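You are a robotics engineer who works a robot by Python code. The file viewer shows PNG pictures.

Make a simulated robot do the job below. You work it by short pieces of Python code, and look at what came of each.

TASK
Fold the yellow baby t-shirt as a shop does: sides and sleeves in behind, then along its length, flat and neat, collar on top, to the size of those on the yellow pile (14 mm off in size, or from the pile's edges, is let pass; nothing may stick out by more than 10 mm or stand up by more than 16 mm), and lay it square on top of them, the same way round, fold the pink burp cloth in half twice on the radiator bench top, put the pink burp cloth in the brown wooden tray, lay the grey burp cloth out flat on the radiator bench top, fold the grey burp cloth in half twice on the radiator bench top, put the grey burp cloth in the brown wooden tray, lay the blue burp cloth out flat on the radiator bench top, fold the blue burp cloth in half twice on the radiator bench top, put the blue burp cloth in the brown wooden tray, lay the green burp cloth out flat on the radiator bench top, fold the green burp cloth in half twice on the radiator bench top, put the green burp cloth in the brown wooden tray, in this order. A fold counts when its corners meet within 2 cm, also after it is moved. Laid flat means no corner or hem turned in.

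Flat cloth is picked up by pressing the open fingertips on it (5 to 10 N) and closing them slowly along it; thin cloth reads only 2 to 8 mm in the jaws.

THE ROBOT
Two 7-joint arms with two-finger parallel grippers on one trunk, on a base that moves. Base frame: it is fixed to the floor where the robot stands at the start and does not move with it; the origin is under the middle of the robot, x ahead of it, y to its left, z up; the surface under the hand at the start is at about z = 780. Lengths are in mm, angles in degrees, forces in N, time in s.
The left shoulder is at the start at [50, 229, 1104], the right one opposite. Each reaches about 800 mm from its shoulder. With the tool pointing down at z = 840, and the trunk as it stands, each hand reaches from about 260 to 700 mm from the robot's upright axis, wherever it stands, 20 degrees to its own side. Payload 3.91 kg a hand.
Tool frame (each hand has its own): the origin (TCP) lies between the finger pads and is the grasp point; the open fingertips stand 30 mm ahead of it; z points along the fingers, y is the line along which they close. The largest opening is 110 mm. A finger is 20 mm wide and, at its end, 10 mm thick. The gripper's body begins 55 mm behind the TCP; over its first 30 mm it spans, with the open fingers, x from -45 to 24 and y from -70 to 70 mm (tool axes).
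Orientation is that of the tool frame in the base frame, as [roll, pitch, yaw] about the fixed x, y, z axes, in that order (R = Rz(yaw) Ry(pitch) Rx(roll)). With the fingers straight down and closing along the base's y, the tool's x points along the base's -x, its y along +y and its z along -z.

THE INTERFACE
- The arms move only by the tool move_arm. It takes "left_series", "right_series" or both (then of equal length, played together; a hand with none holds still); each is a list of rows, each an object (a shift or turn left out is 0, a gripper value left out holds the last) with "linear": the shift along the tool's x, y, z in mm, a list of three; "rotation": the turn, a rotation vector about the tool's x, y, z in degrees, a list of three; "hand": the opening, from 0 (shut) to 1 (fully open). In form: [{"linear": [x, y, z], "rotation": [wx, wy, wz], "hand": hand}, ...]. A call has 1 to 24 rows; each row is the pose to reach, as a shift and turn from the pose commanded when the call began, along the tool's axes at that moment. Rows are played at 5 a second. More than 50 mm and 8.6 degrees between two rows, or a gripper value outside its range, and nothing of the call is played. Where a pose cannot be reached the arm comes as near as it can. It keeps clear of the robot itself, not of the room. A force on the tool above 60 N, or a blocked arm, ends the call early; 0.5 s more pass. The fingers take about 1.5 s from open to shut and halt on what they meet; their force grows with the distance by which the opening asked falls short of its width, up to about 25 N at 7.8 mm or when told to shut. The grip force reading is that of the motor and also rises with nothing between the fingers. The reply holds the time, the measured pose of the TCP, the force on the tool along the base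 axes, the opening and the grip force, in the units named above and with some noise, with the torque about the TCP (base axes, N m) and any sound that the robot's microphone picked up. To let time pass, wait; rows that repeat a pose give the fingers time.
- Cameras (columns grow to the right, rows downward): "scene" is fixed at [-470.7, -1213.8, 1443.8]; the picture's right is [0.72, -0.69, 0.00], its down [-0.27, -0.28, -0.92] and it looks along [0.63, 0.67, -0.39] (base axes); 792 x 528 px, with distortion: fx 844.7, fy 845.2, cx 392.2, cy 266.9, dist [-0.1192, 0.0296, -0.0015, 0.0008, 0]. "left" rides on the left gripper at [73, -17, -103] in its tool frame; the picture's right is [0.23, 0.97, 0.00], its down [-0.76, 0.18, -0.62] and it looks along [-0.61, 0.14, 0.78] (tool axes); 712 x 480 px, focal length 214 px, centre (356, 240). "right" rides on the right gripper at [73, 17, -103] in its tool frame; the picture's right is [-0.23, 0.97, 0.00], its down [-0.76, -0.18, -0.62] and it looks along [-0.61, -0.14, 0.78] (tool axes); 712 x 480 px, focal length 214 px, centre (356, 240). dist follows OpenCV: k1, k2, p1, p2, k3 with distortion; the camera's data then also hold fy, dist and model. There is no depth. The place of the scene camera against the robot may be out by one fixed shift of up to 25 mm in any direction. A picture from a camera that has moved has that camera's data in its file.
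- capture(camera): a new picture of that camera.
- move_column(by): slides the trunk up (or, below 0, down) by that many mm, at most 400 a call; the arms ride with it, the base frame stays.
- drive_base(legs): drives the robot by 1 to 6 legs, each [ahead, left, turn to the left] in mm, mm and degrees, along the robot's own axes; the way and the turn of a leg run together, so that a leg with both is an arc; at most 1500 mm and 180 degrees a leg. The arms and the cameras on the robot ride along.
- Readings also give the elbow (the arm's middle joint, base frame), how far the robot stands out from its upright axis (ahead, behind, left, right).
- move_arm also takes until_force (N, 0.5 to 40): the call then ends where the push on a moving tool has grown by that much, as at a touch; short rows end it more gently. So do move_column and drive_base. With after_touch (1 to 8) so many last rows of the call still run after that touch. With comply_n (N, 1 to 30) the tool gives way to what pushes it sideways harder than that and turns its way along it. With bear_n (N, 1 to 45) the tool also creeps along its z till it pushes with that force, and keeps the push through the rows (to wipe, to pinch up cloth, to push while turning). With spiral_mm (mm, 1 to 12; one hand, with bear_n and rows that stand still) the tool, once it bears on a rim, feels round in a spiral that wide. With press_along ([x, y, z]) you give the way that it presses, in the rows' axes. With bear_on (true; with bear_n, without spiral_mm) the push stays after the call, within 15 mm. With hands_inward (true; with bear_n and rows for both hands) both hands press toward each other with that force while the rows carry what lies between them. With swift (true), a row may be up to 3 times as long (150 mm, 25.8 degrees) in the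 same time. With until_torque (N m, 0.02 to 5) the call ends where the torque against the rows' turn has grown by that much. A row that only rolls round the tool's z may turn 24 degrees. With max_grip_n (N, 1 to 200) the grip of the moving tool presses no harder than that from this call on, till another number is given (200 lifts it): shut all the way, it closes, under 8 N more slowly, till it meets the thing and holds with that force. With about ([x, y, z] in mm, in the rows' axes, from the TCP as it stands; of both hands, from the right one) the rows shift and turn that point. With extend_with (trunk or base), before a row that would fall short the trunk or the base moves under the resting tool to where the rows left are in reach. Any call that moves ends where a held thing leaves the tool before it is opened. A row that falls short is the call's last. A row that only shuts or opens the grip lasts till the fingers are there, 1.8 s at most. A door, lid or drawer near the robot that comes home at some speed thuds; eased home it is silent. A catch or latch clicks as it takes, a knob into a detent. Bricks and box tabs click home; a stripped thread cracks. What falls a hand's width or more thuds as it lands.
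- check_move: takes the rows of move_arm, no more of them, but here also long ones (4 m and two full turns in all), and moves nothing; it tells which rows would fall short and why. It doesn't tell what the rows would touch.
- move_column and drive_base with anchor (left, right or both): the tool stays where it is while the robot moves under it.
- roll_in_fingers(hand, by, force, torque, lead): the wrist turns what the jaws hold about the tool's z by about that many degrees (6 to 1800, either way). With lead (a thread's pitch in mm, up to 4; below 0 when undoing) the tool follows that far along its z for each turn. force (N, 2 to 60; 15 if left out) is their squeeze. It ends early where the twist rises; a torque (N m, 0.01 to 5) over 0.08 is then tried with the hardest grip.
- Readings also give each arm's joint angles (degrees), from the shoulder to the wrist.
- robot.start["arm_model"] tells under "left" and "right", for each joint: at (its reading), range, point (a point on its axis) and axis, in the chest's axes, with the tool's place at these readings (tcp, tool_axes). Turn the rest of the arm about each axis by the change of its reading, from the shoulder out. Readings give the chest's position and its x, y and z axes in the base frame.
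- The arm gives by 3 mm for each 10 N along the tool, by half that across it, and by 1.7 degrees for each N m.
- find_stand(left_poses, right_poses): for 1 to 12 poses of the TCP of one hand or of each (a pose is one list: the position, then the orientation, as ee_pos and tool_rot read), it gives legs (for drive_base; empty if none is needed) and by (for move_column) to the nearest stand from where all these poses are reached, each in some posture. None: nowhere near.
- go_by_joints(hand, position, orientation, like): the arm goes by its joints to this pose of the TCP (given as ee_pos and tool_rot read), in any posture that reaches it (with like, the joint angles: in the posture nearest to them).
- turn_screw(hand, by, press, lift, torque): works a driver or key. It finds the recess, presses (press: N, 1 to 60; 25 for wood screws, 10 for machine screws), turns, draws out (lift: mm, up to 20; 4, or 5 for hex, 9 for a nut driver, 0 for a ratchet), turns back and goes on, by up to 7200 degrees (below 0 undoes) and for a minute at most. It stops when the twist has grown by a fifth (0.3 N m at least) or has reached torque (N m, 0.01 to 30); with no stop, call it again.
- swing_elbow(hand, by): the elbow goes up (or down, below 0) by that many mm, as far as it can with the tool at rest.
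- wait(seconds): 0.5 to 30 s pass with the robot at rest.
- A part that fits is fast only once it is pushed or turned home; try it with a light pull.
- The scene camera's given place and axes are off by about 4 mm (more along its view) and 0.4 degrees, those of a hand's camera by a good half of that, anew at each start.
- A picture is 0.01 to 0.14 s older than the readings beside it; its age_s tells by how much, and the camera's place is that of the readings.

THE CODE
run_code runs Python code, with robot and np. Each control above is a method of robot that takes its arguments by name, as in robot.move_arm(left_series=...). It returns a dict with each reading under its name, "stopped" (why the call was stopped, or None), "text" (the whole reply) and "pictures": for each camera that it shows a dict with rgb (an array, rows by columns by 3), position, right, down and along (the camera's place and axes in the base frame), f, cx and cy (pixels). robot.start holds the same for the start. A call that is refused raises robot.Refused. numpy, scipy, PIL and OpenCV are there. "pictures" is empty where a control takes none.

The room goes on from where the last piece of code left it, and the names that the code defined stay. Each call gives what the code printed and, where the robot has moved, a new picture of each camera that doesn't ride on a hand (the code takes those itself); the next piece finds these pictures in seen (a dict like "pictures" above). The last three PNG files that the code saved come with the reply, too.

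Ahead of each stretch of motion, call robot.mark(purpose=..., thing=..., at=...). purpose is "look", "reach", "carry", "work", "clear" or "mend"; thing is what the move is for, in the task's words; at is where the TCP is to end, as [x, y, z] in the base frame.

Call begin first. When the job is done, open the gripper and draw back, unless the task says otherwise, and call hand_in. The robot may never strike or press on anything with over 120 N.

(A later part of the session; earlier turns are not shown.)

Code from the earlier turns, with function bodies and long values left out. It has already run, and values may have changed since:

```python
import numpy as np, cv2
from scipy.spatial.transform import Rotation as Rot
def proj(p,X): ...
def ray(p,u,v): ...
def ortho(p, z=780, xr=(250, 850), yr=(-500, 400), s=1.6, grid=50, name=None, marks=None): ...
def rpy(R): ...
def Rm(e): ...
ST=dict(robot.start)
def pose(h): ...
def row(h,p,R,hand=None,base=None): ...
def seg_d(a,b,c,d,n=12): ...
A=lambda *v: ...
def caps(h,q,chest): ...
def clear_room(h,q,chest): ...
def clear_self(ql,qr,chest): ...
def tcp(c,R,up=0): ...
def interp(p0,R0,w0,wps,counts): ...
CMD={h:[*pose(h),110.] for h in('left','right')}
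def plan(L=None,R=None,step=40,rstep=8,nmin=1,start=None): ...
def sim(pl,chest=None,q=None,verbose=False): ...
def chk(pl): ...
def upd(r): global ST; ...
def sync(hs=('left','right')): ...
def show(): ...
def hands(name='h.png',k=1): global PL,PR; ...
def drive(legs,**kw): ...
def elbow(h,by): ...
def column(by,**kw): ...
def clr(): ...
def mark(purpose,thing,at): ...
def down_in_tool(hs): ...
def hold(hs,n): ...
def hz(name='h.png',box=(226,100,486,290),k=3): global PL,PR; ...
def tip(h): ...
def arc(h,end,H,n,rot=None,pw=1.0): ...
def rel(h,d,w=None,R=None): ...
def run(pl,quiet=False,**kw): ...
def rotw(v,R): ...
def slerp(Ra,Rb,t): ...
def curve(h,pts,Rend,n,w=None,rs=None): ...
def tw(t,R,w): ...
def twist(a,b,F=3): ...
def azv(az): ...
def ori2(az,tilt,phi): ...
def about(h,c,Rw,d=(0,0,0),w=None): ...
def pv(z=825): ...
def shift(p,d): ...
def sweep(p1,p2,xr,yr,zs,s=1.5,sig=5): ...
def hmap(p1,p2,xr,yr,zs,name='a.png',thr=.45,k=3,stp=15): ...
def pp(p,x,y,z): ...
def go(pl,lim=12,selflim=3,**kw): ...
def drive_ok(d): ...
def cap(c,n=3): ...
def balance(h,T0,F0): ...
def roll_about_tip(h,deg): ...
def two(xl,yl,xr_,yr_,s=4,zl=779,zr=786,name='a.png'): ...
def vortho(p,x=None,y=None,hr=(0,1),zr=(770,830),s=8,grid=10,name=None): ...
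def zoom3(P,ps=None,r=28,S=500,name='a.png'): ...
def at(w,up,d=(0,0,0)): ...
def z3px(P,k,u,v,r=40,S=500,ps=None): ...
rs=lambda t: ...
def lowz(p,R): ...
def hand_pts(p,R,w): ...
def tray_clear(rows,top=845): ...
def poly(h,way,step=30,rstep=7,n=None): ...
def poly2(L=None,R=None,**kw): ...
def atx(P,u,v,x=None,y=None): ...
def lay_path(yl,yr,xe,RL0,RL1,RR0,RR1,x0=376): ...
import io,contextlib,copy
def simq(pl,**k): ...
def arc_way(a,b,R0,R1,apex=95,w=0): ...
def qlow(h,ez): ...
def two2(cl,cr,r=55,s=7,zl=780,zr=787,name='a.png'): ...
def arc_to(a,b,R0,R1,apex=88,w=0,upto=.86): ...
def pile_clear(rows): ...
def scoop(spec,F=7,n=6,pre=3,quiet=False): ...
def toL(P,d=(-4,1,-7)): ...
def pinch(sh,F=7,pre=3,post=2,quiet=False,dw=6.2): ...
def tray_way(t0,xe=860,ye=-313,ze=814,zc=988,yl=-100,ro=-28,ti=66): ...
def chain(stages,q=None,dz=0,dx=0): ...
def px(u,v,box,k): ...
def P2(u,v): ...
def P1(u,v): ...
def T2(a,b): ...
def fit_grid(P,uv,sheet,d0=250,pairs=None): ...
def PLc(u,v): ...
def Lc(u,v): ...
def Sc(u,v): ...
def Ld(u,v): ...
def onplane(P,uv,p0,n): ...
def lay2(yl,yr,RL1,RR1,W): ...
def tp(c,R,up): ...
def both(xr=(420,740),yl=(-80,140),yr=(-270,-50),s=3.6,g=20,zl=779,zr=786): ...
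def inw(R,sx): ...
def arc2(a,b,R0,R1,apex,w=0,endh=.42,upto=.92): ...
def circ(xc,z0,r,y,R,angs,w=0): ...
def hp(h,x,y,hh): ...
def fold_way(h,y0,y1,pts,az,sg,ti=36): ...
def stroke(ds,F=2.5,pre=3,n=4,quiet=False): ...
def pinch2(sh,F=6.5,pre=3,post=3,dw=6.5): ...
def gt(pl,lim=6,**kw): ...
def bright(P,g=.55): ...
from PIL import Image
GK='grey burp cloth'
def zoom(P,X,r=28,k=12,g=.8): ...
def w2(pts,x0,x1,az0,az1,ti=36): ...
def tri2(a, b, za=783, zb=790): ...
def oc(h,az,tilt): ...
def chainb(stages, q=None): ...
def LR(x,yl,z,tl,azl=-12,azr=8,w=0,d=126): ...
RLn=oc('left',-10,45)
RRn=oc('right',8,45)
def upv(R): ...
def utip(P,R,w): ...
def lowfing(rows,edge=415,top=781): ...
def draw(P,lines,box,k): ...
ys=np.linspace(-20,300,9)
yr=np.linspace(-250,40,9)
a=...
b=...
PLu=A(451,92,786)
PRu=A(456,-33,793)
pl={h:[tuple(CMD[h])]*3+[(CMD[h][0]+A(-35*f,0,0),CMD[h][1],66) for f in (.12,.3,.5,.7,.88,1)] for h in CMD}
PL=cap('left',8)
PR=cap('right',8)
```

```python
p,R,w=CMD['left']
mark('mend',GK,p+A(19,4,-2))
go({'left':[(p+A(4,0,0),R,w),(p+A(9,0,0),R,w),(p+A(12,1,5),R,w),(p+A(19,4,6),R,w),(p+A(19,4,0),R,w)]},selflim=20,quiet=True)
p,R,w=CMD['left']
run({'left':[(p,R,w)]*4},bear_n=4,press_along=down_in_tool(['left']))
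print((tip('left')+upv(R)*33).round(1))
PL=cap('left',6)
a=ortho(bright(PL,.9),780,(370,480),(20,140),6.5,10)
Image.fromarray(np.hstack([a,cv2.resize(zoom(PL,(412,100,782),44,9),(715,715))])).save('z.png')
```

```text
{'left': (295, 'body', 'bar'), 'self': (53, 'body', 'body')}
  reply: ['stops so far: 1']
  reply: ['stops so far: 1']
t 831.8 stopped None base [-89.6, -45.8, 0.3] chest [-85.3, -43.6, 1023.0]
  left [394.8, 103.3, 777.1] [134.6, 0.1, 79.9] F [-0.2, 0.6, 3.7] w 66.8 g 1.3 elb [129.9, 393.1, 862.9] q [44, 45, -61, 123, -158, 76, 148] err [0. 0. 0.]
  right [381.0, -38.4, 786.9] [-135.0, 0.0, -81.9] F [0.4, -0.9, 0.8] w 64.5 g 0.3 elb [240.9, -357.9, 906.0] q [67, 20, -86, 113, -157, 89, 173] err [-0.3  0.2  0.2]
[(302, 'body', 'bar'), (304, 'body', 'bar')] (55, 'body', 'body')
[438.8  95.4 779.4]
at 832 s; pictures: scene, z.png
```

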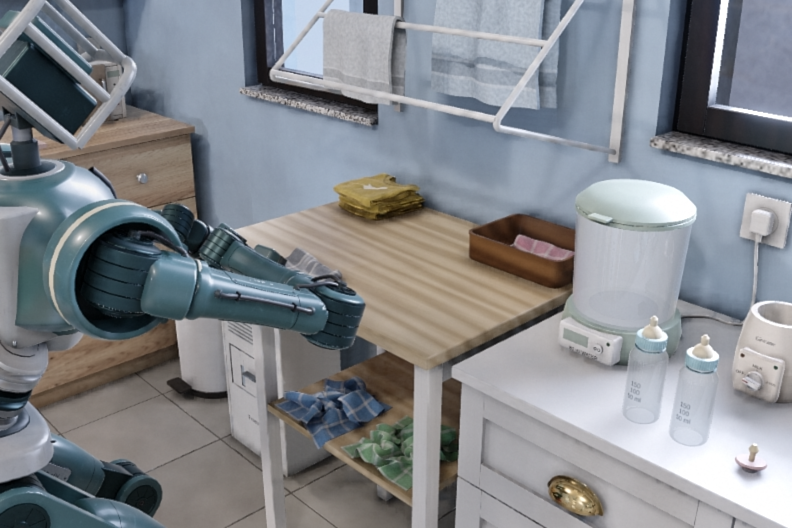

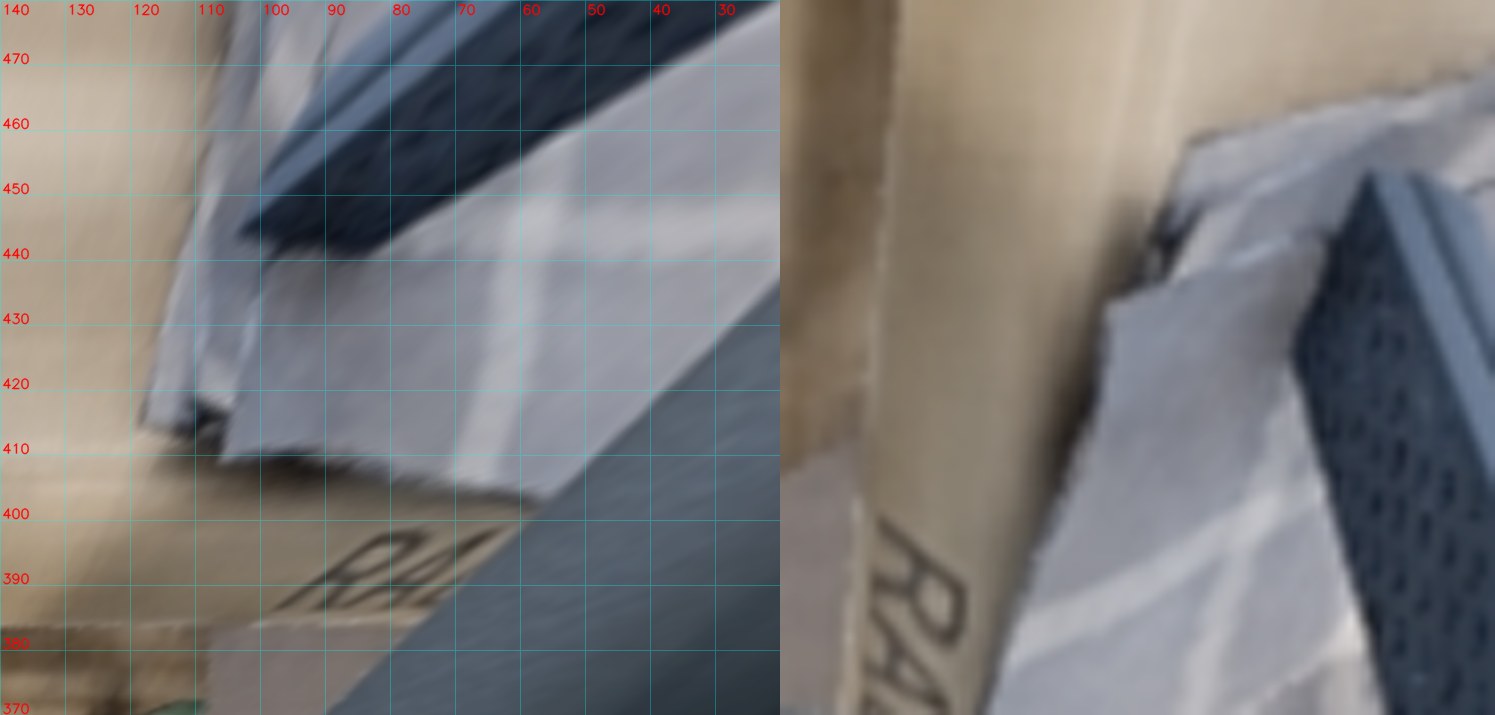

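```python
p,R,w=CMD['left']
mark('mend',GK,p+A(11,0,0))
go({'left':[(p+A(0,0,2.8),R,w),(p+A(5,0,2.8),R,w),(p+A(11,0,2.8),R,w),(p+A(11,0,1),R,w)]},selflim=20,quiet=True)
p,R,w=CMD['left']
run({'left':[(p,R,w)]*3},bear_n=4,press_along=down_in_tool(['left']))
print((tip('left')+upv(R)*33).round(1))
PL=cap('left',6)
a=ortho(bright(PL,.9),780,(370,480),(20,140),6.5,10)
Image.fromarray(np.hstack([a,cv2.resize(zoom(PL,(412,100,782),44,9),(715,715))])).save('z.png');print(PL['position'])
```

```text
{'left': (294, 'body', 'bar'), 'self': (58, 'body', 'body')}
  reply: ['stops so far: 1']
  reply: ['stops so far: 1']
t 833.7 stopped None base [-89.6, -45.8, 0.3] chest [-85.3, -43.7, 1022.9]
  left [405.0, 102.8, 776.4] [134.6, 0.0, 79.9] F [-0.1, -0.2, 3.5] w 67.0 g 1.8 elb [134.1, 390.1, 862.9] q [45, 44, -61, 121, -157, 75, 147] err [0. 0. 0.]
  right [381.0, -38.5, 786.9] [-135.0, 0.0, -81.9] F [0.2, -0.6, 1.0] w 64.2 g 0.8 elb [240.9, -357.9, 906.0] q [67, 20, -86, 113, -157, 89, 173] err [-0.3  0.1  0.2]
[(296, 'body', 'bar'), (304, 'body', 'bar')] (56, 'body', 'body')
[448.8  95.  778.8]
[333.4765  188.36425 838.1055 ]
at 834 s; pictures: scene, z.png
```

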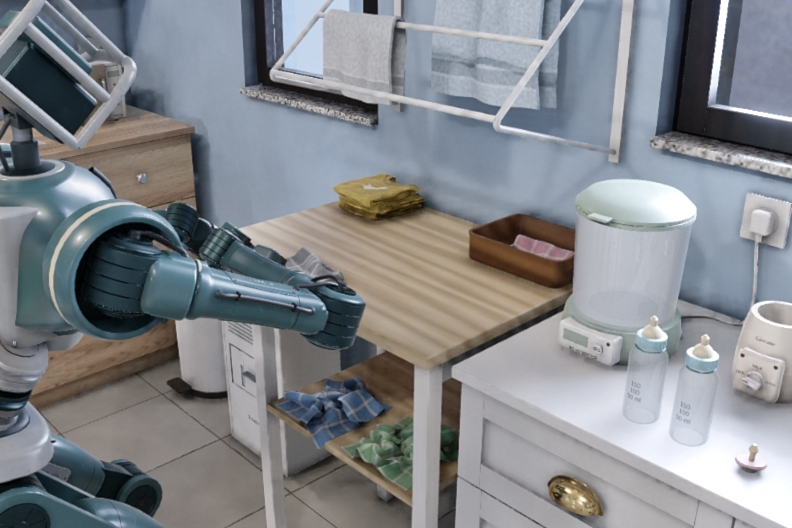

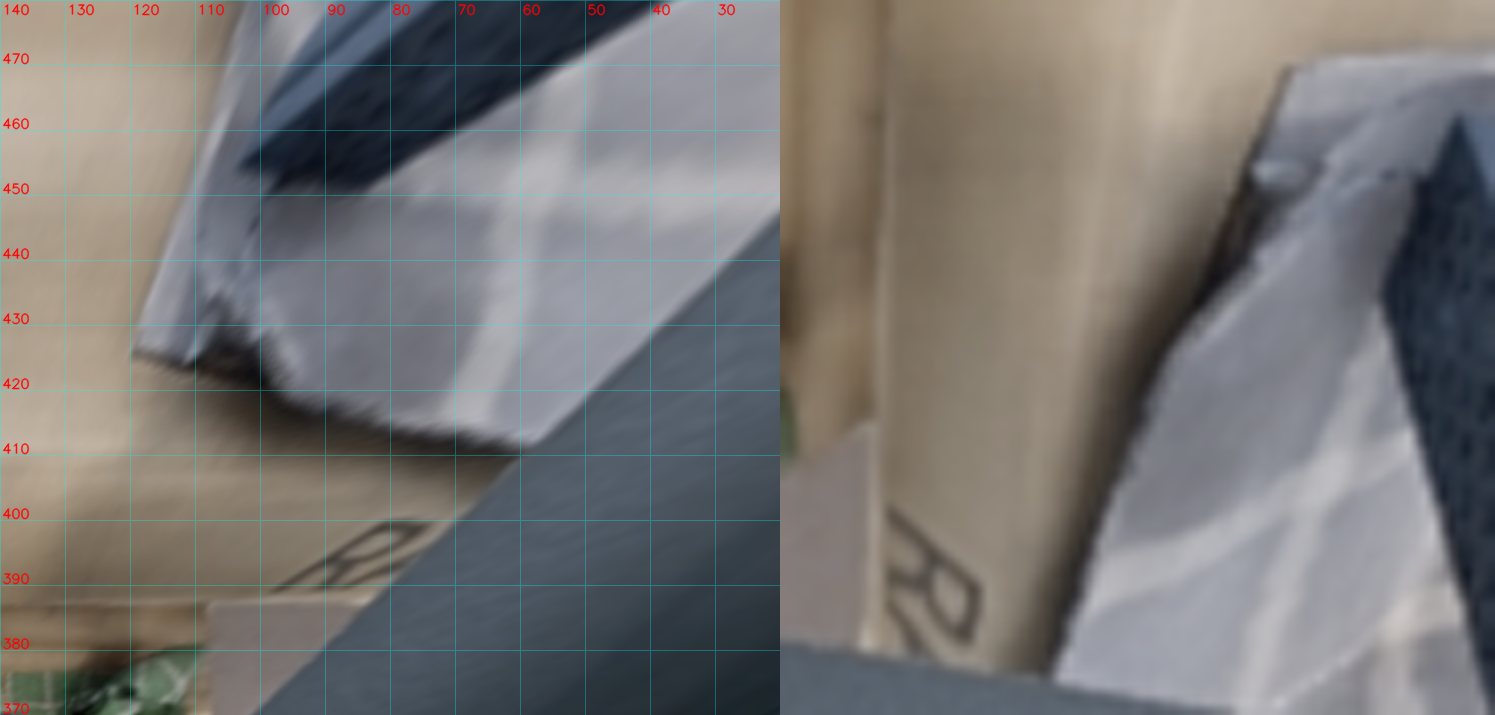

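```python
p,R,w=CMD['left']
mark('reach',GK,A(416,95,783)-30*R[:,2])
run({'left':[(p+A(-32.5*f,1*f,0),R,w) for f in (.12,.3,.5,.7,.88,1)]},bear_n=3.2,press_along=down_in_tool(['left']),quiet=True)
U={h:tip(h)+upv(CMD[h][1])*33 for h in CMD};print(U,ST['left_ft_force'],ST['right_ft_force'])
PL=cap('left',4);PR=cap('right',4)
a=np.hstack([zoom(PL,(404,100,780),44,8),zoom(PR,(408,-35,789),44,8)]);Image.fromarray(a).save('z.png')
both((370,480),(20,140),(-80,40),6.5,10,780,787)
```

```text
reply: ['stops so far: 1']
{'left': array([417.14247479,  96.09477771, 779.43226422]), 'right': array([425.40690213, -32.32265824, 788.7435667 ])} [0.8, -0.6, 3.1] [-0.1, -0.8, 0.7]
at 835 s; pictures: scene, z.png, o.png
```

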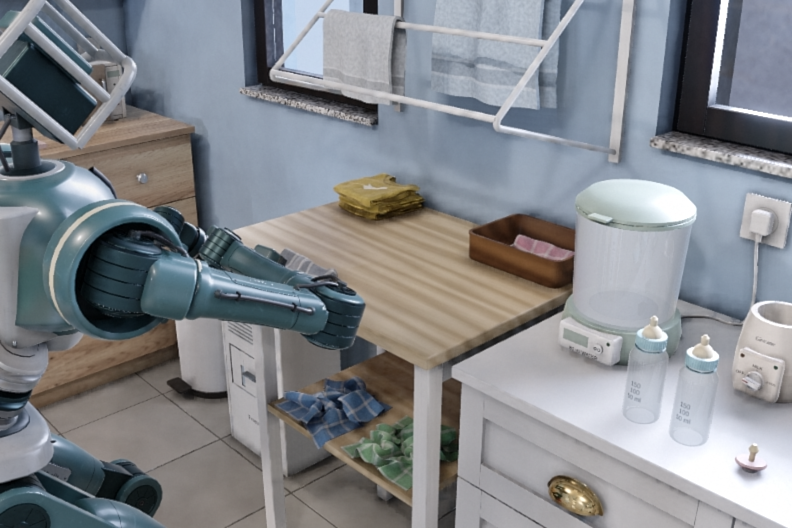

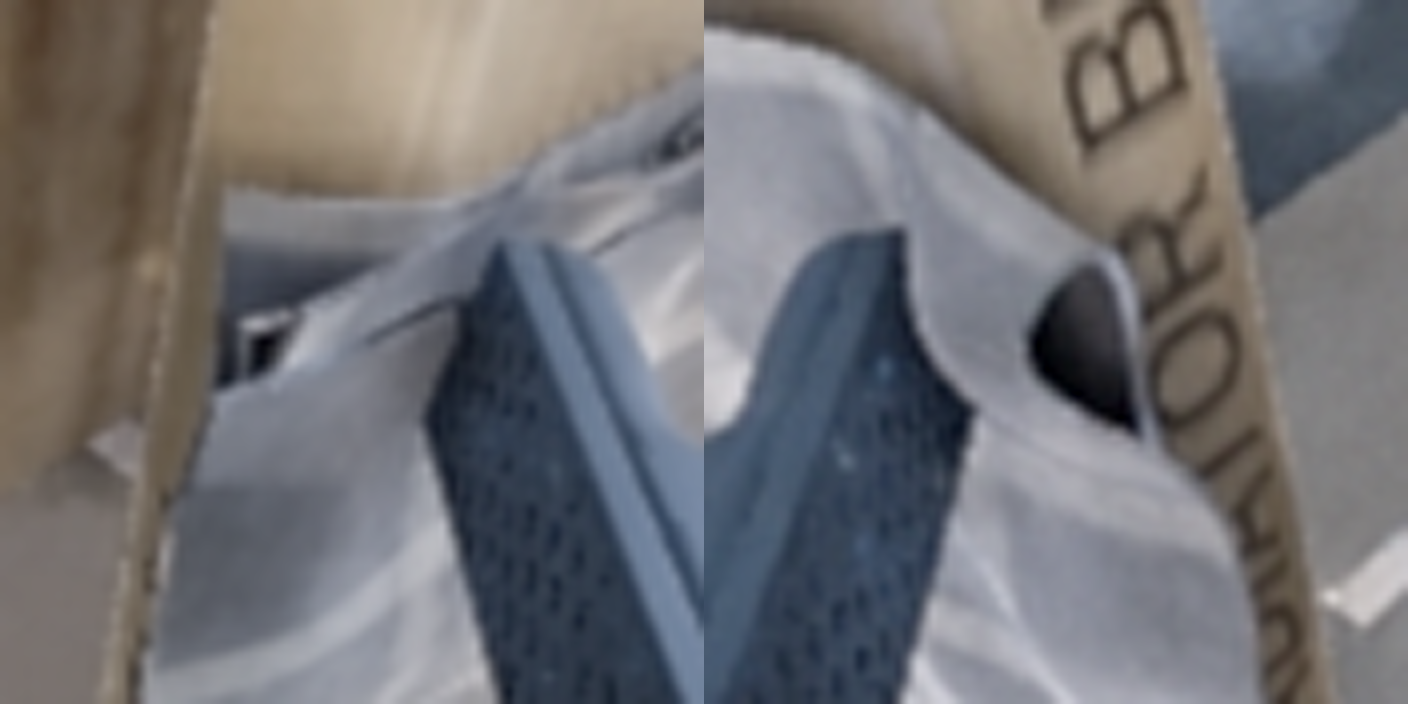

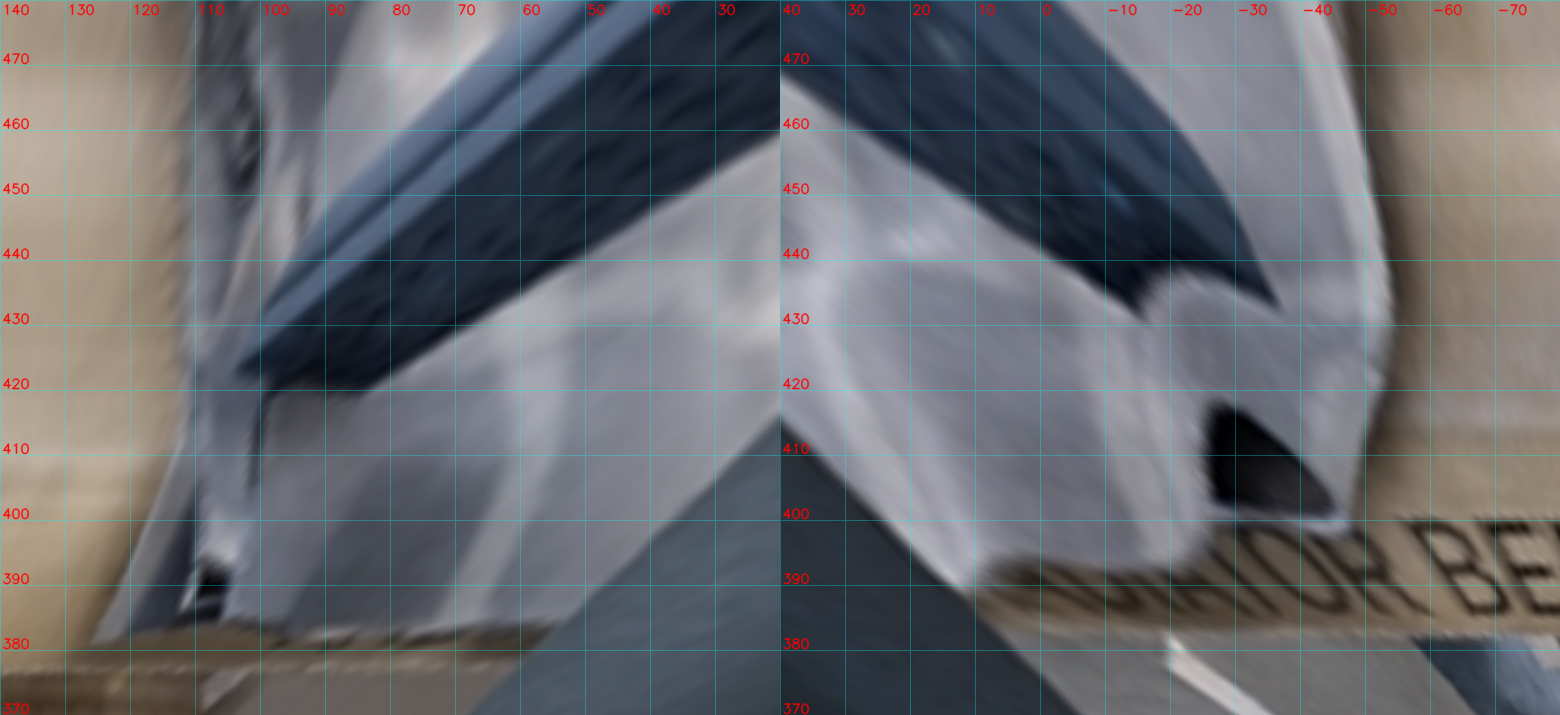

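```python
E={'left':A(415.5,96,783.5),'right':A(422.5,-32.5,792.5)}
mark('reach',GK,E['right']-30*RRn[:,2])
pl={}
for h in CMD:
    R=CMD[h][1];rows=[]
    for w,f,wc in ((56,.3,56),(45,.6,45),(34,.9,34),(23,1,23),(13,1,13),(7,1,0),(4,1,0),(4,1,0),(4,1,0)):
        P=U[h]+(E[h]-U[h])*f;rows.append((utip(P,R,w)-30*R[:,2],R,wc))
    pl[h]=rows
go(pl,selflim=20)
PL=cap('left',4);PR=cap('right',4)
a=np.hstack([zoom(PL,tip('left'),56,6),zoom(PR,tip('right'),56,6)]);Image.fromarray(a).save('z.png')
```

```text
{'left': (284, 'body', 'bar'), 'right': (272, 'body', 'bar'), 'self': (49, 'body', 'body')}
  reply: ['stops so far: 1']
t 838.2 stopped None base [-89.6, -45.9, 0.3] chest [-85.3, -43.7, 1022.9]
  left [393.1, 99.9, 801.6] [134.8, -0.1, 79.8] F [-1.3, -1.3, 2.0] w 4.0 g 3.3 elb [137.9, 389.1, 866.9] q [46, 44, -59, 125, -154, 80, 147] err [ 0.  -0.1 -1.5]
  right [399.1, -35.6, 812.4] [-134.8, 0.1, -81.8] F [-0.4, -0.4, 1.4] w 5.2 g 6.0 elb [247.0, -354.0, 918.2] q [69, 19, -83, 111, -153, 89, 170] err [-1.   0.1  0.1]
[(284, 'body', 'bar'), (272, 'body', 'bar')] (49, 'body', 'body')
at 838 s; pictures: scene, z.png
```

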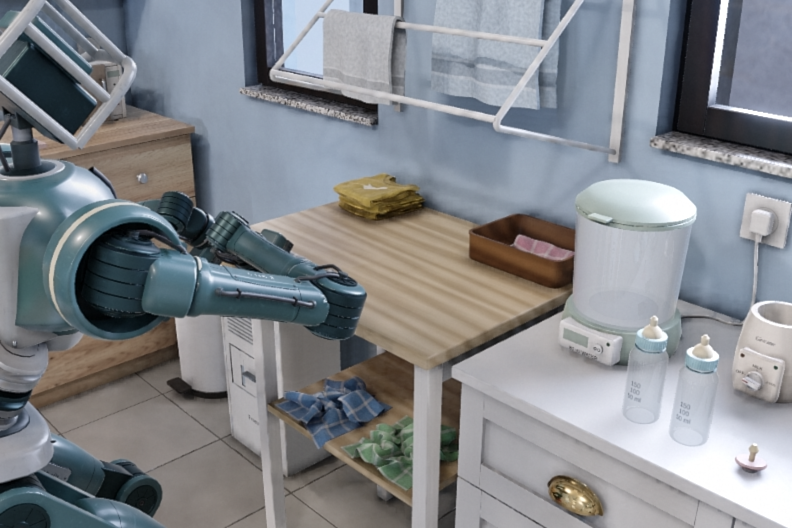

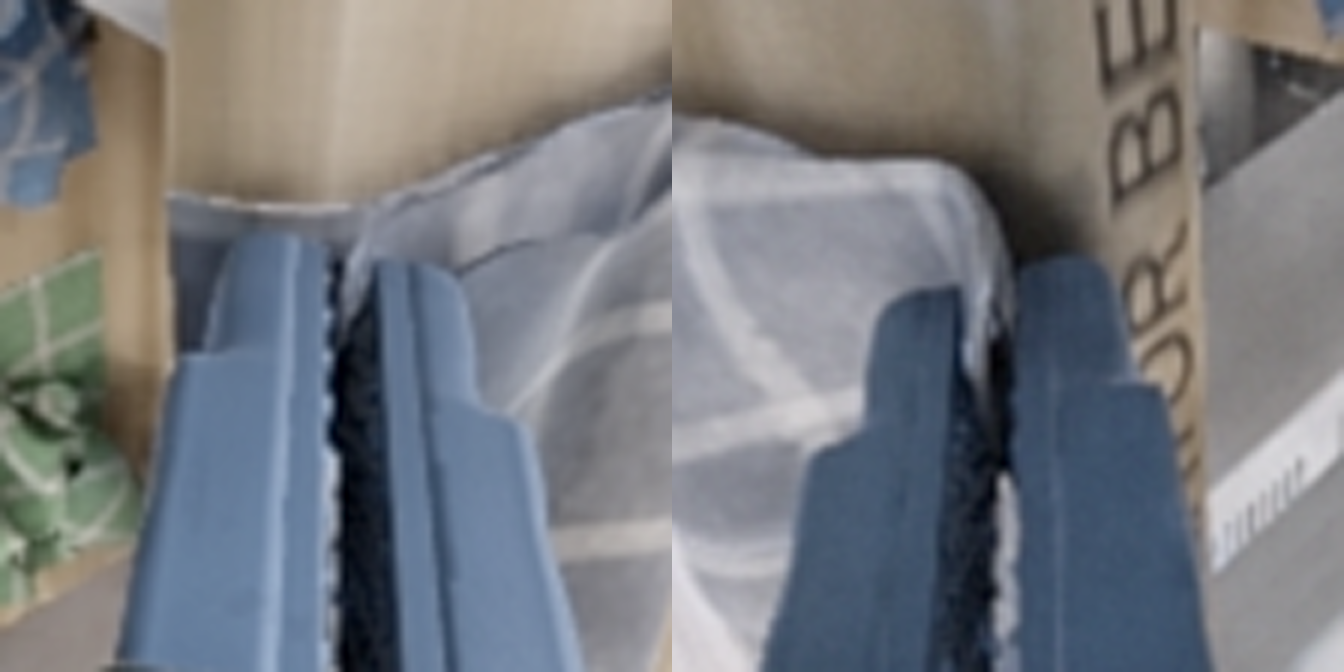

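```python
def ltip(P,R,w): return np.asarray(P,float)+upv(R)*w/2
R70=oc('left',-10,68);R58=oc('left',-10,56)
W=[(utip((415,97,788),RLn,42),RLn,42),(ltip((388,100,748),R58,54),R58,54),(ltip((394,100,747),R70,56),R70,56),(ltip((407,99,748),R70,56),R70,56)]
mark('mend',GK,W[-1][0]-30*R70[:,2])
pl={'left':poly('left',W,step=12,rstep=6)}
print(len(pl['left']),[lowfing([r],412,777.5) for r in pl['left']])
go(pl,selflim=20)
PL=cap('left',5)
a=ortho(bright(PL,.9),775,(370,480),(20,140),6.5,10)
Image.fromarray(np.hstack([a,cv2.resize(zoom(PL,(404,100,772),56,7),(715,715))])).save('z.png');print(PL['position'])
```

```text
9 [np.float64(5.7), np.float64(7.2), np.float64(9.0), np.float64(11.0), np.float64(13.0), np.float64(15.9), np.float64(18.9), np.float64(15.9), np.float64(3.8)]
sim 9 rows {'left': (290, 'body', 'bar', 0), 'lefterr': np.float64(52.7), 'self': (55, 'body', 'body', 0)}
check: left hand would fall short: row 6, 7, 8, 9 (row 6: joint 5, 7 at its end (1 is at the shoulder); short by 4.0 mm and 5.0 degrees; another posture of the arm reaches the last pose; with extend_with the robot looks for a place from which the rows are in reach)

Traceback (most recent call last):
  File "code370", line 7, in <module>
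    go(pl,selflim=20)
    ~~^^^^^^^^^^^^^^^
  File "code57", line 8, in go
    if bad: print(t);raise RuntimeError('not run: %s'%bad)
                     ^^^^^^^^^^^^^^^^^^^^^^^^^^^^^^^^^^^^^
RuntimeError: not run: ['reach']
at 838 s; pictures: scene
```

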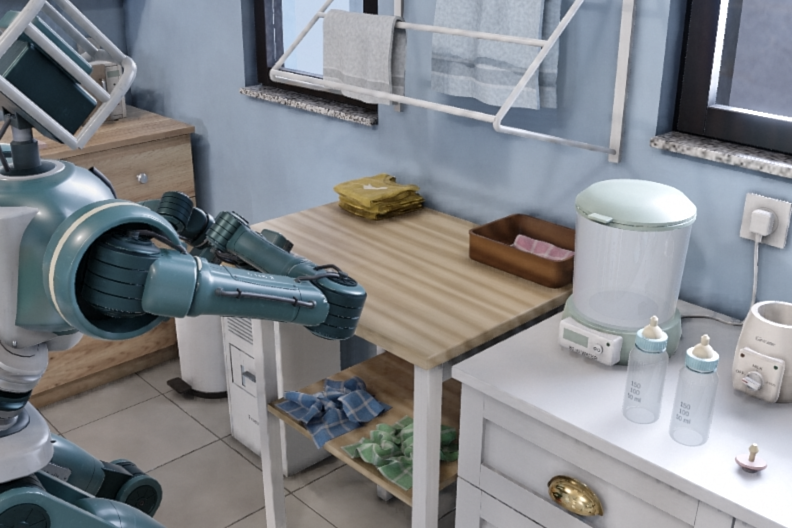

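```python
def chks(pl):
    b=io.StringIO()
    with contextlib.redirect_stdout(b): chk(pl)
    return b.getvalue().strip()[:150]
for az,tl in ((-10,55),(-10,60),(-20,62),(-20,68),(-30,62),(-30,70),(-40,70)):
    Ra=oc('left',az,tl);Rm=slerp(RLn,Ra,.5)
    W=[(utip((415,97,788),RLn,42),RLn,42),(ltip((388,100,750),Rm,54),Rm,54),(ltip((394,100,749),Ra,56),Ra,56),(ltip((405,99,750),Ra,56),Ra,56)]
    pl={'left':poly('left',W,step=12,rstep=6)};w,q=simq(pl)
    print(az,tl,q['left'].round(),w['lefterr'],chks(pl))
```

```text
-10 55 [  71.   51.  -93.  126. -164.   67.  172.] 12.3 check: left hand would fall short: row 7 (row 7: joint 5, 7 at its end (1 is at the shoulder); short by 8.0 mm and 2.0 degrees; another posture of the
-10 60 [  72.   52.  -93.  127. -164.   66.  172.] 33.9 check: left hand would fall short: row 6, 7 (row 6: joint 5 at its end (1 is at the shoulder); short by 3.0 mm and 7.0 degrees; another posture of the
-20 62 [   1.    9.   -9.  127. -164.   64.   86.] 10.2 check: left hand would fall short: row 6, 7, 8 (row 6: joint 5 at its end (1 is at the shoulder); short by 2.0 mm and 4.0 degrees; another posture of 
-20 68 [  -5.   -4.   -2.  127. -162.   58.   69.] 16.3 check: left hand would fall short: row 6, 7, 8, 9 (row 6: joint 5 at its end (1 is at the shoulder); short by 2.0 mm and 5.0 degrees; another posture 
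-30 62 [  35.   57.  -58.  125. -162.   40.  138.] 0 check: every row is in reach
-30 70 [   9.   45.  -31.  124. -161.   35.  117.] 0.9 check: every row is in reach
-40 70 [  33.   62.  -59.  120. -162.   18.  133.] 0 check: every row is in reach
at 838 s; pictures: scene
```

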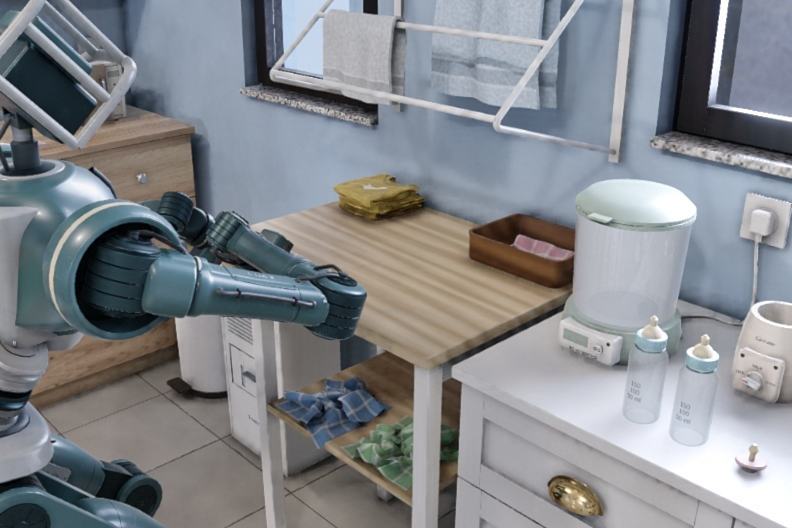

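```python
Ra=oc('left',-30,66);Rm=slerp(RLn,Ra,.5)
W=[(utip((415,97,788),RLn,42),RLn,42),(ltip((386,102,750),Rm,54),Rm,54),(ltip((390,102,748),Ra,56),Ra,56),(ltip((403,99,749),Ra,56),Ra,56)]
mark('mend',GK,W[-1][0]-30*Ra[:,2])
pl={'left':poly('left',W,step=12,rstep=6)}
print(len(pl['left']),[float(lowfing([r],412,777.5)) for r in pl['left']])
go(pl,selflim=20)
PL=cap('left',5)
a=ortho(bright(PL,.9),775,(370,480),(20,140),6.5,10)
Image.fromarray(np.hstack([a,cv2.resize(zoom(PL,(404,100,772),56,7),(715,715))])).save('z.png');print(PL['position'])
```

```text
10 [5.2, 6.4, 8.4, 11.1, 13.4, 16.1, 18.0, 19.0, 16.6, 4.1]
{'left': (290, 'body', 'bar'), 'self': (55, 'body', 'body')}
  reply: ['stops so far: 1']
Traceback (most recent call last):
  File "code372", line 6, in <module>
    go(pl,selflim=20)
    ~~^^^^^^^^^^^^^^^
  File "code57", line 10, in go
    return run(pl,**kw)
  File "code21", line 12, in run
    if np.linalg.norm(pose(h)[0]-CMD[h][0])>2.5 and np.linalg.norm(ST[h+'_ft_force'])<3: sync([h])
                      ~~~~^^^
  File "code8", line 39, in pose
    def pose(h): return np.array(ST[h+'_ee_pos'],float),Rm(ST[h+'_tool_rot'])
                                                        ~~^^^^^^^^^^^^^^^^^^^
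TypeError: 'numpy.ndarray' object is not callable
at 841 s; pictures: scene
```

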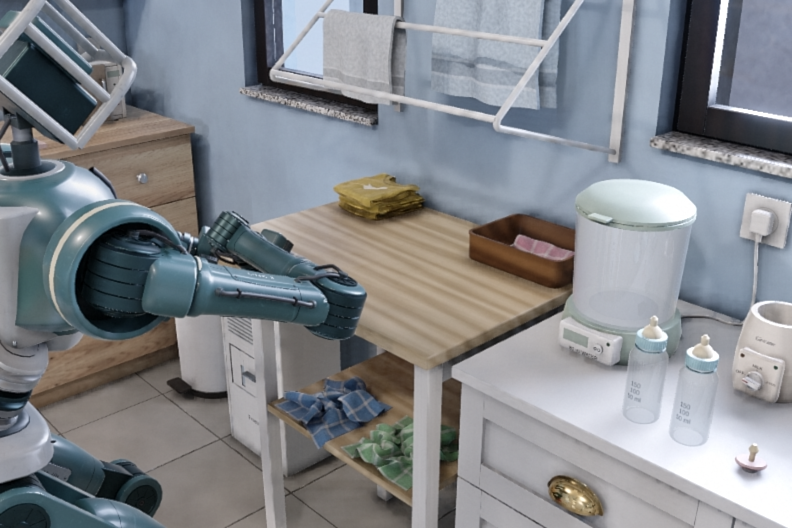

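```python
def Rm(rpy): return Rot.from_euler('xyz',rpy,degrees=True).as_matrix()
import types
used=set()
for k,f in list(globals().items()):
    if isinstance(f,types.FunctionType) and f.__module__==pose.__module__:
        def names(co):
            s=set(co.co_names)
            for c_ in co.co_consts:
                if isinstance(c_,types.CodeType): s|=names(c_)
            return s
        used|={n for n in names(f.__code__) if n in globals() and not callable(globals()[n]) and not isinstance(globals()[n],types.ModuleType)}
print(used)
show()
PL=cap('left',5)
a=ortho(bright(PL,.9),775,(370,480),(20,140),6.5,10)
Image.fromarray(np.hstack([a,cv2.resize(zoom(PL,(404,100,772),56,7),(715,715))])).save('z.png');print(PL['position'])
```

```text
{'PR_hold', 'save', 'robot', 'PR_b', 'PS', 'x', 'u', 'RR', 'dz', 'DS', 'ST', 'CMD', 'TW', 'PR', 'P', 'I', 'PL', 'AM', 'obs', 'T', 'ROOM', 'ZT'}
t 840.6 stopped None base [-89.6, -45.8, 0.3] chest [-85.3, -43.6, 1022.8]
  left [389.3, 107.5, 785.3] [114.5, 0.3, 59.9] F [-0.2, -0.6, 0.0] w 55.8 g 0.0 elb [40.0, 416.1, 828.9] q [18, 50, -39, 124, -160, 39, 124] err [ 0.2  0.5 -1.5]
  right [399.2, -35.6, 812.4] [-134.8, 0.0, -81.8] F [-0.3, -0.6, 1.4] w 5.2 g 6.3 elb [247.0, -354.0, 918.2] q [69, 19, -83, 111, -153, 89, 170] err [-0.9  0.1  0.1]
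[337.5805  220.27175 813.35525]
at 841 s; pictures: z.png
```

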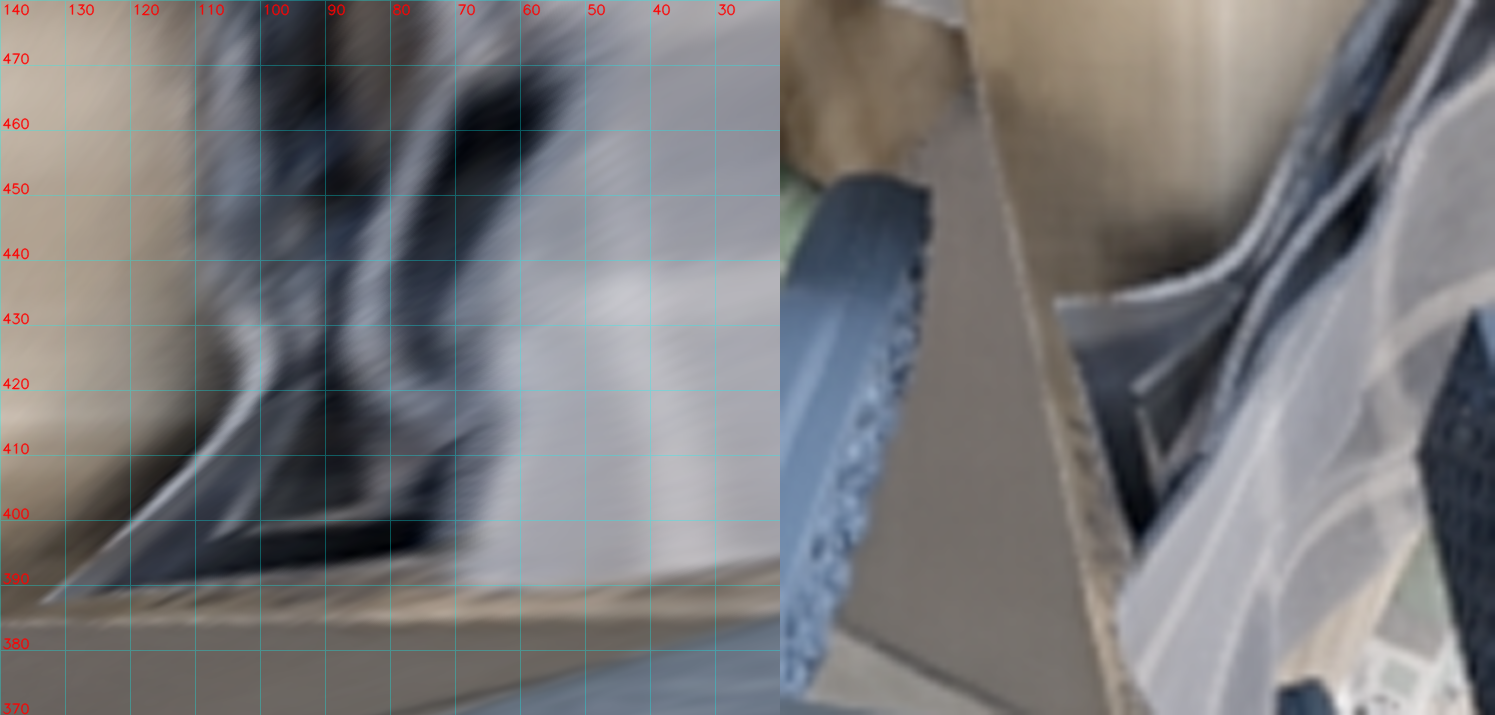

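```python
rows=[]
for P_,w,wc in (((404,99,755),50,50),((404.5,99,762),42,42),((404.5,99,769),33,33),((404.5,99,775),24,24),((405,99,780),18,18),((407,98,783),13,13),((409,97,784),7,0),((409,97,784),4,0),((409,97,784),4,0)):
    rows.append((ltip(P_,Ra,w)-30*Ra[:,2],Ra,wc))
print([float(lowfing([(r[0],r[1],max(r[2],4))],412,777.5)) for r in rows])
mark('mend',GK,rows[-1][0])
go({'left':rows},selflim=20)
PL=cap('left',4);PR=cap('right',4)
a=np.hstack([zoom(PL,tip('left'),56,6),zoom(PR,tip('right'),56,6)]);Image.fromarray(a).save('z.png')
```

```text
[3.0, 2.5, 2.5, 2.5, 3.2, 3.5, 1.0, 1.5, 1.5]
{'left': (319, 'body', 'bar'), 'self': (88, 'body', 'body')}
  reply: ['stops so far: 1']
t 842.5 stopped None base [-89.6, -45.8, 0.3] chest [-85.2, -43.6, 1022.8]
  left [386.1, 110.2, 796.5] [114.4, 0.0, 59.9] F [-0.1, -0.1, 0.1] w 4.8 g 5.8 elb [39.0, 419.9, 833.0] q [18, 51, -38, 126, -159, 41, 124] err [ 0.1 -0.1 -1.5]
  right [399.2, -35.6, 812.3] [-134.8, 0.0, -81.8] F [-0.3, -0.7, 1.4] w 5.2 g 5.8 elb [247.0, -354.0, 918.2] q [69, 19, -83, 111, -153, 89, 170] err [-0.9  0.1 -0. ]
[(320, 'body', 'bar'), (272, 'body', 'bar')] (86, 'body', 'body')
at 843 s; pictures: scene, z.png
```

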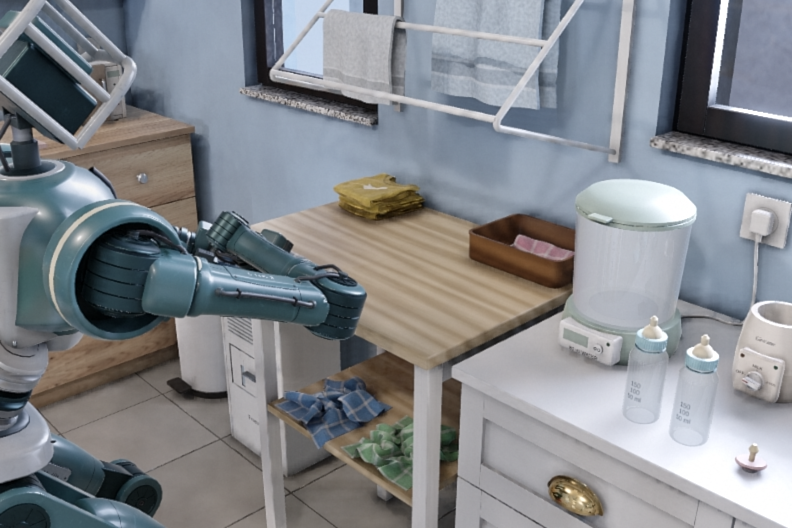

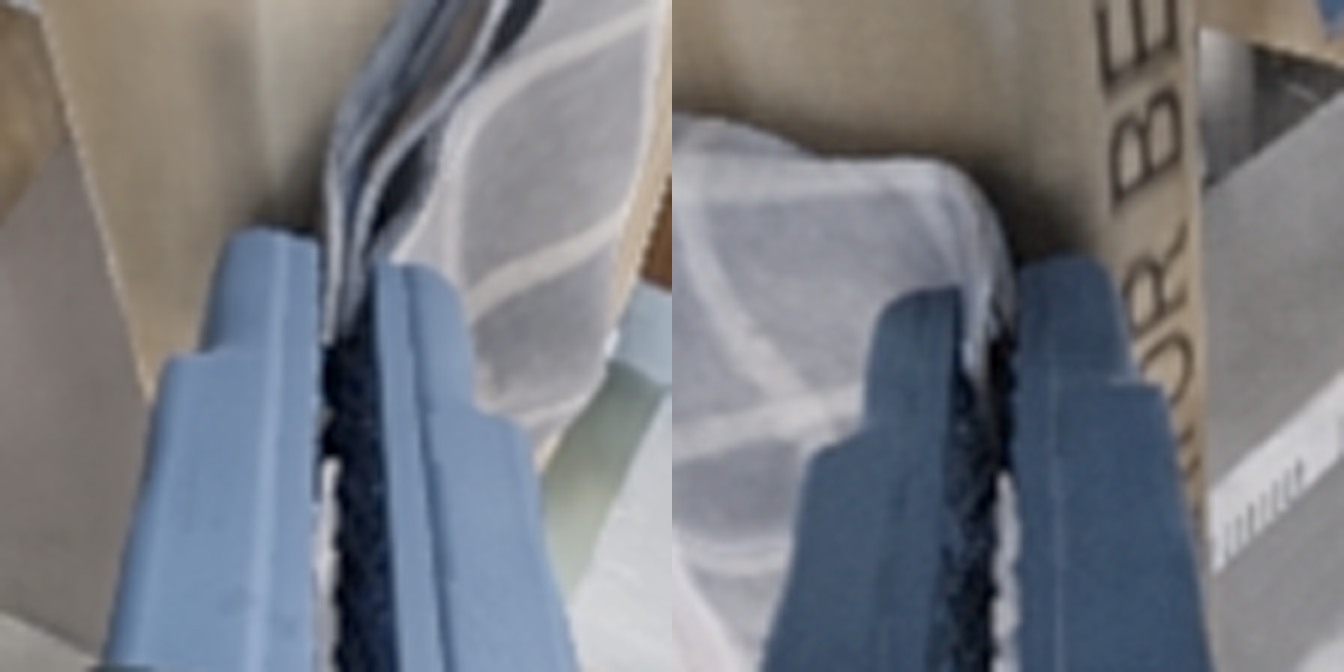

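```python
def LR(x,yl,z,tl,azl=-24,azr=6,w=0,d=128,tr=None,dx=8):
    return dict(L=[(A(x,yl,z),oc('left',azl,tl),w)],R=[(A(x+dx,yl-d,z+7),oc('right',azr,tr or tl),w)])
def cat(*st):
    return dict(L=sum([s['L'] for s in st],[]),R=sum([s['R'] for s in st],[]))
st=cat(LR(420,95,812,62,-29,8,tr=48,dx=10),LR(460,88,870,58,-27,8,tr=54),LR(500,70,930,62,-25,8))
mark('carry',GK,st['R'][-1][0]-30*st['R'][-1][1][:,2])
go(poly2(**st,step=20),selflim=20)
PL=cap('left',4);PR=cap('right',4);PS=cap('scene',4)
Image.fromarray(np.hstack([PL['rgb'],PR['rgb']])).save('h.png')
Image.fromarray(zoom(PS,(515,5,885),70,7)).save('s.png')
```

```text
{'left': (151, 'body', 'bar'), 'right': (143, 'body', 'bar'), 'self': (74, 'body', 'body')}
  reply: ['stops so far: 1']
t 844.9 stopped None base [-89.6, -45.8, 0.3] chest [-85.1, -43.5, 1023.0]
  left [477.7, 81.4, 942.2] [118.4, 0.1, 65.2] F [0.0, -0.5, -0.1] w 4.8 g 5.3 elb [174.9, 357.8, 875.1] q [52, 36, -40, 114, -142, 69, 120] err [0. 0. 0.]
  right [481.5, -61.7, 951.5] [-117.9, 0.1, -82.2] F [-0.5, -0.8, 0.2] w 4.8 g 4.1 elb [257.0, -373.1, 978.1] q [80, 23, -76, 107, -155, 82, 162] err [-0.3 -0.   0.4]
[(149, 'body', 'bar'), (143, 'body', 'bar')] (76, 'body', 'body')
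at 846 s; pictures: scene, h.png, s.png
```

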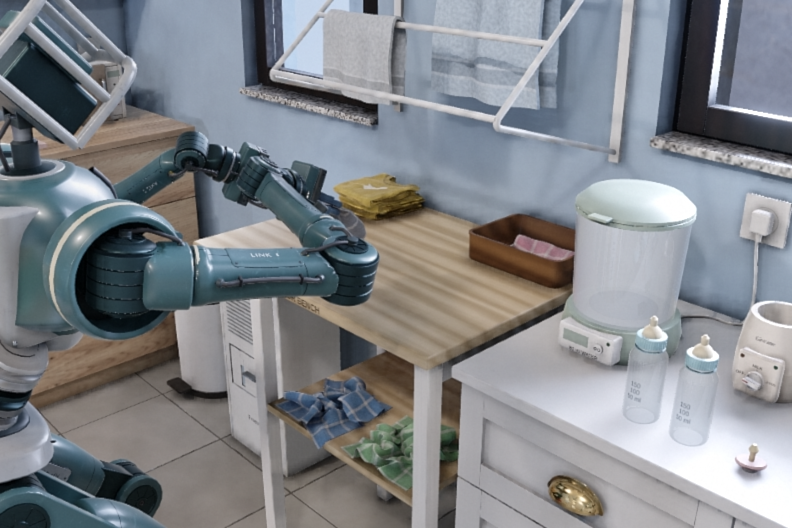

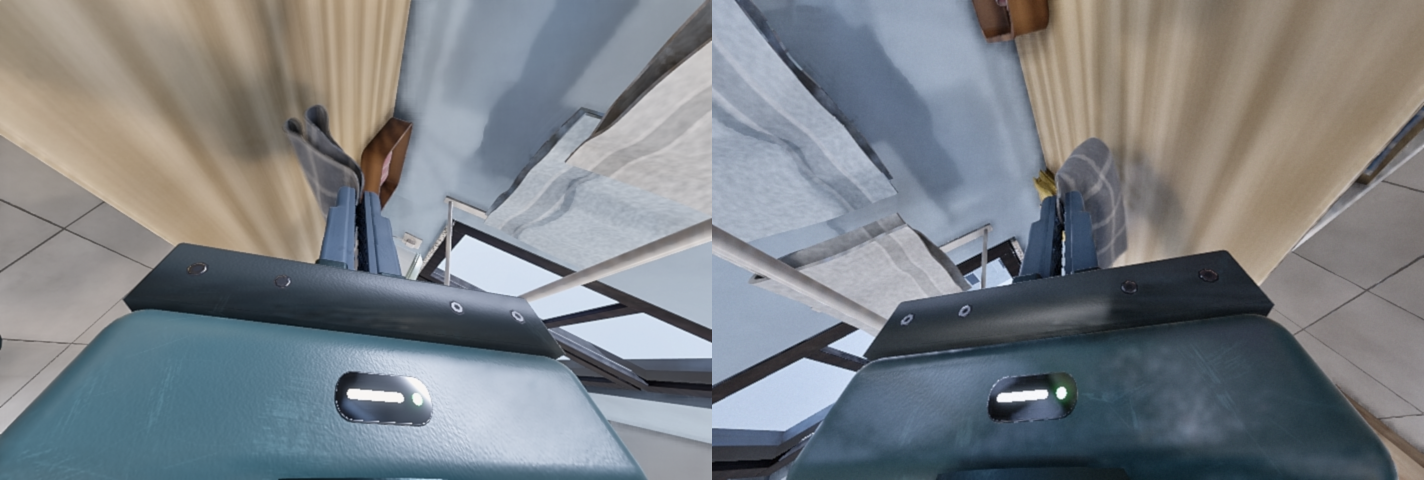

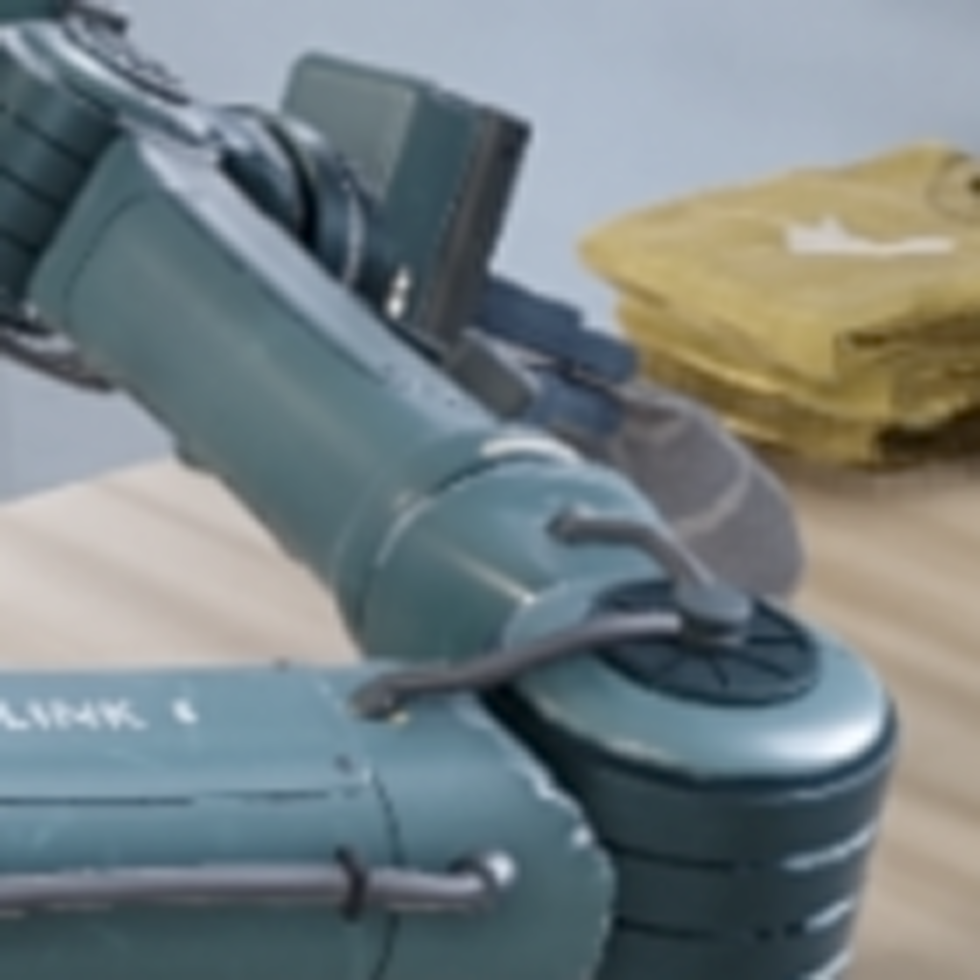

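```python
def ony(P,u,v,y):
    o,d=ray(P,u,v);return (o+d*(y-o[1])/d[1]).round(1)
for y in (90,80): print(ony(PL,291,119,y),ony(PL,315,106,y))
for y in (-72,-62): print(ony(PR,385,138,y),ony(PR,400,155,y))
print(tip('left'),tip('right'))
Image.fromarray(np.hstack([zoom(PL,(520,80,880),70,5),zoom(PR,(540,-65,890),70,5)])).save('z.png')
chainb([dict(base=(203,-205,0)),
   cat(LR(770,-170,940,70,-22,4),LR(850,-190,938,70,-20,2)),LR(900,-190,925,64,-18,2),LR(905,-190,890,55,-18,2),LR(880,-190,845,44,-18,0),LR(850,-190,808,32,-18,0)]);
```

```text
[532.2  90.  851. ] [556.6  90.  855.9]
[544.   80.  838.1] [570.9  80.  843.5]
[554.9 -72.  875.7] [519.1 -72.  886.9]
[576.8 -62.  861.5] [536.2 -62.  874.2]
[501.64530903  70.30828029 927.93129546] [508. -58. 937.]
base [ 118. -248. 1023.] {'left': (61, 'wrist', 'bar'), 'right': (60, 'wrist', 'bar')} {'left': [705.0, -135.0, 928.0], 'right': [711.0, -263.0, 937.0]}
{'left': (59, 'wrist', 'bar'), 'lefterr': 0.0, 'right': (20, 'cam', 'steril'), 'righterr': 0.0, 'self': (66, 'body', 'body')} {'left': [62, 16, -45, 78, -155, 51, 116], 'right': [81, 19, -77, 76, -162, 59, 157]} tray [np.float64(60.9), np.float64(69.6)]
{'left': (54, 'body', 'towel'), 'lefterr': 0.0, 'right': (17, 'wrist', 'rstrut'), 'righterr': 0.0, 'self': (60, 'body', 'body')} {'left': [70, 9, -46, 57, -149, 48, 109], 'right': [84, 10, -76, 53, -151, 51, 145]} tray [np.float64(54.3), np.float64(61.4)]
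{'left': (65, 'body', 'towel'), 'lefterr': 0.0, 'right': (17, 'wrist', 'rstrut'), 'righterr': 0.0, 'self': (55, 'body', 'body')} {'left': [74, 5, -46, 46, -144, 52, 103], 'right': [84, 4, -74, 41, -141, 52, 134]} tray [np.float64(36.4), np.float64(43.7)]
{'left': (81, 'wrist', 'towel'), 'lefterr': 0.0, 'right': (23, 'wrist', 'rstrut'), 'righterr': 0.0, 'self': (46, 'body', 'body')} {'left': [73, 4, -47, 44, -141, 60, 102], 'right': [83, 2, -72, 38, -135, 59, 131]} tray [np.float64(12.5), np.float64(20.3)]
{'left': (87, 'wrist', 'towel'), 'lefterr': 0.0, 'right': (32, 'wrist', 'rstrut'), 'righterr': 0.0, 'self': (39, 'body', 'body')} {'left': [74, 1, -48, 40, -139, 70, 100], 'right': [82, 0, -70, 34, -128, 67, 124]} tray [np.float64(9.0), np.float64(20.3)]
at 846 s; pictures: z.png
```

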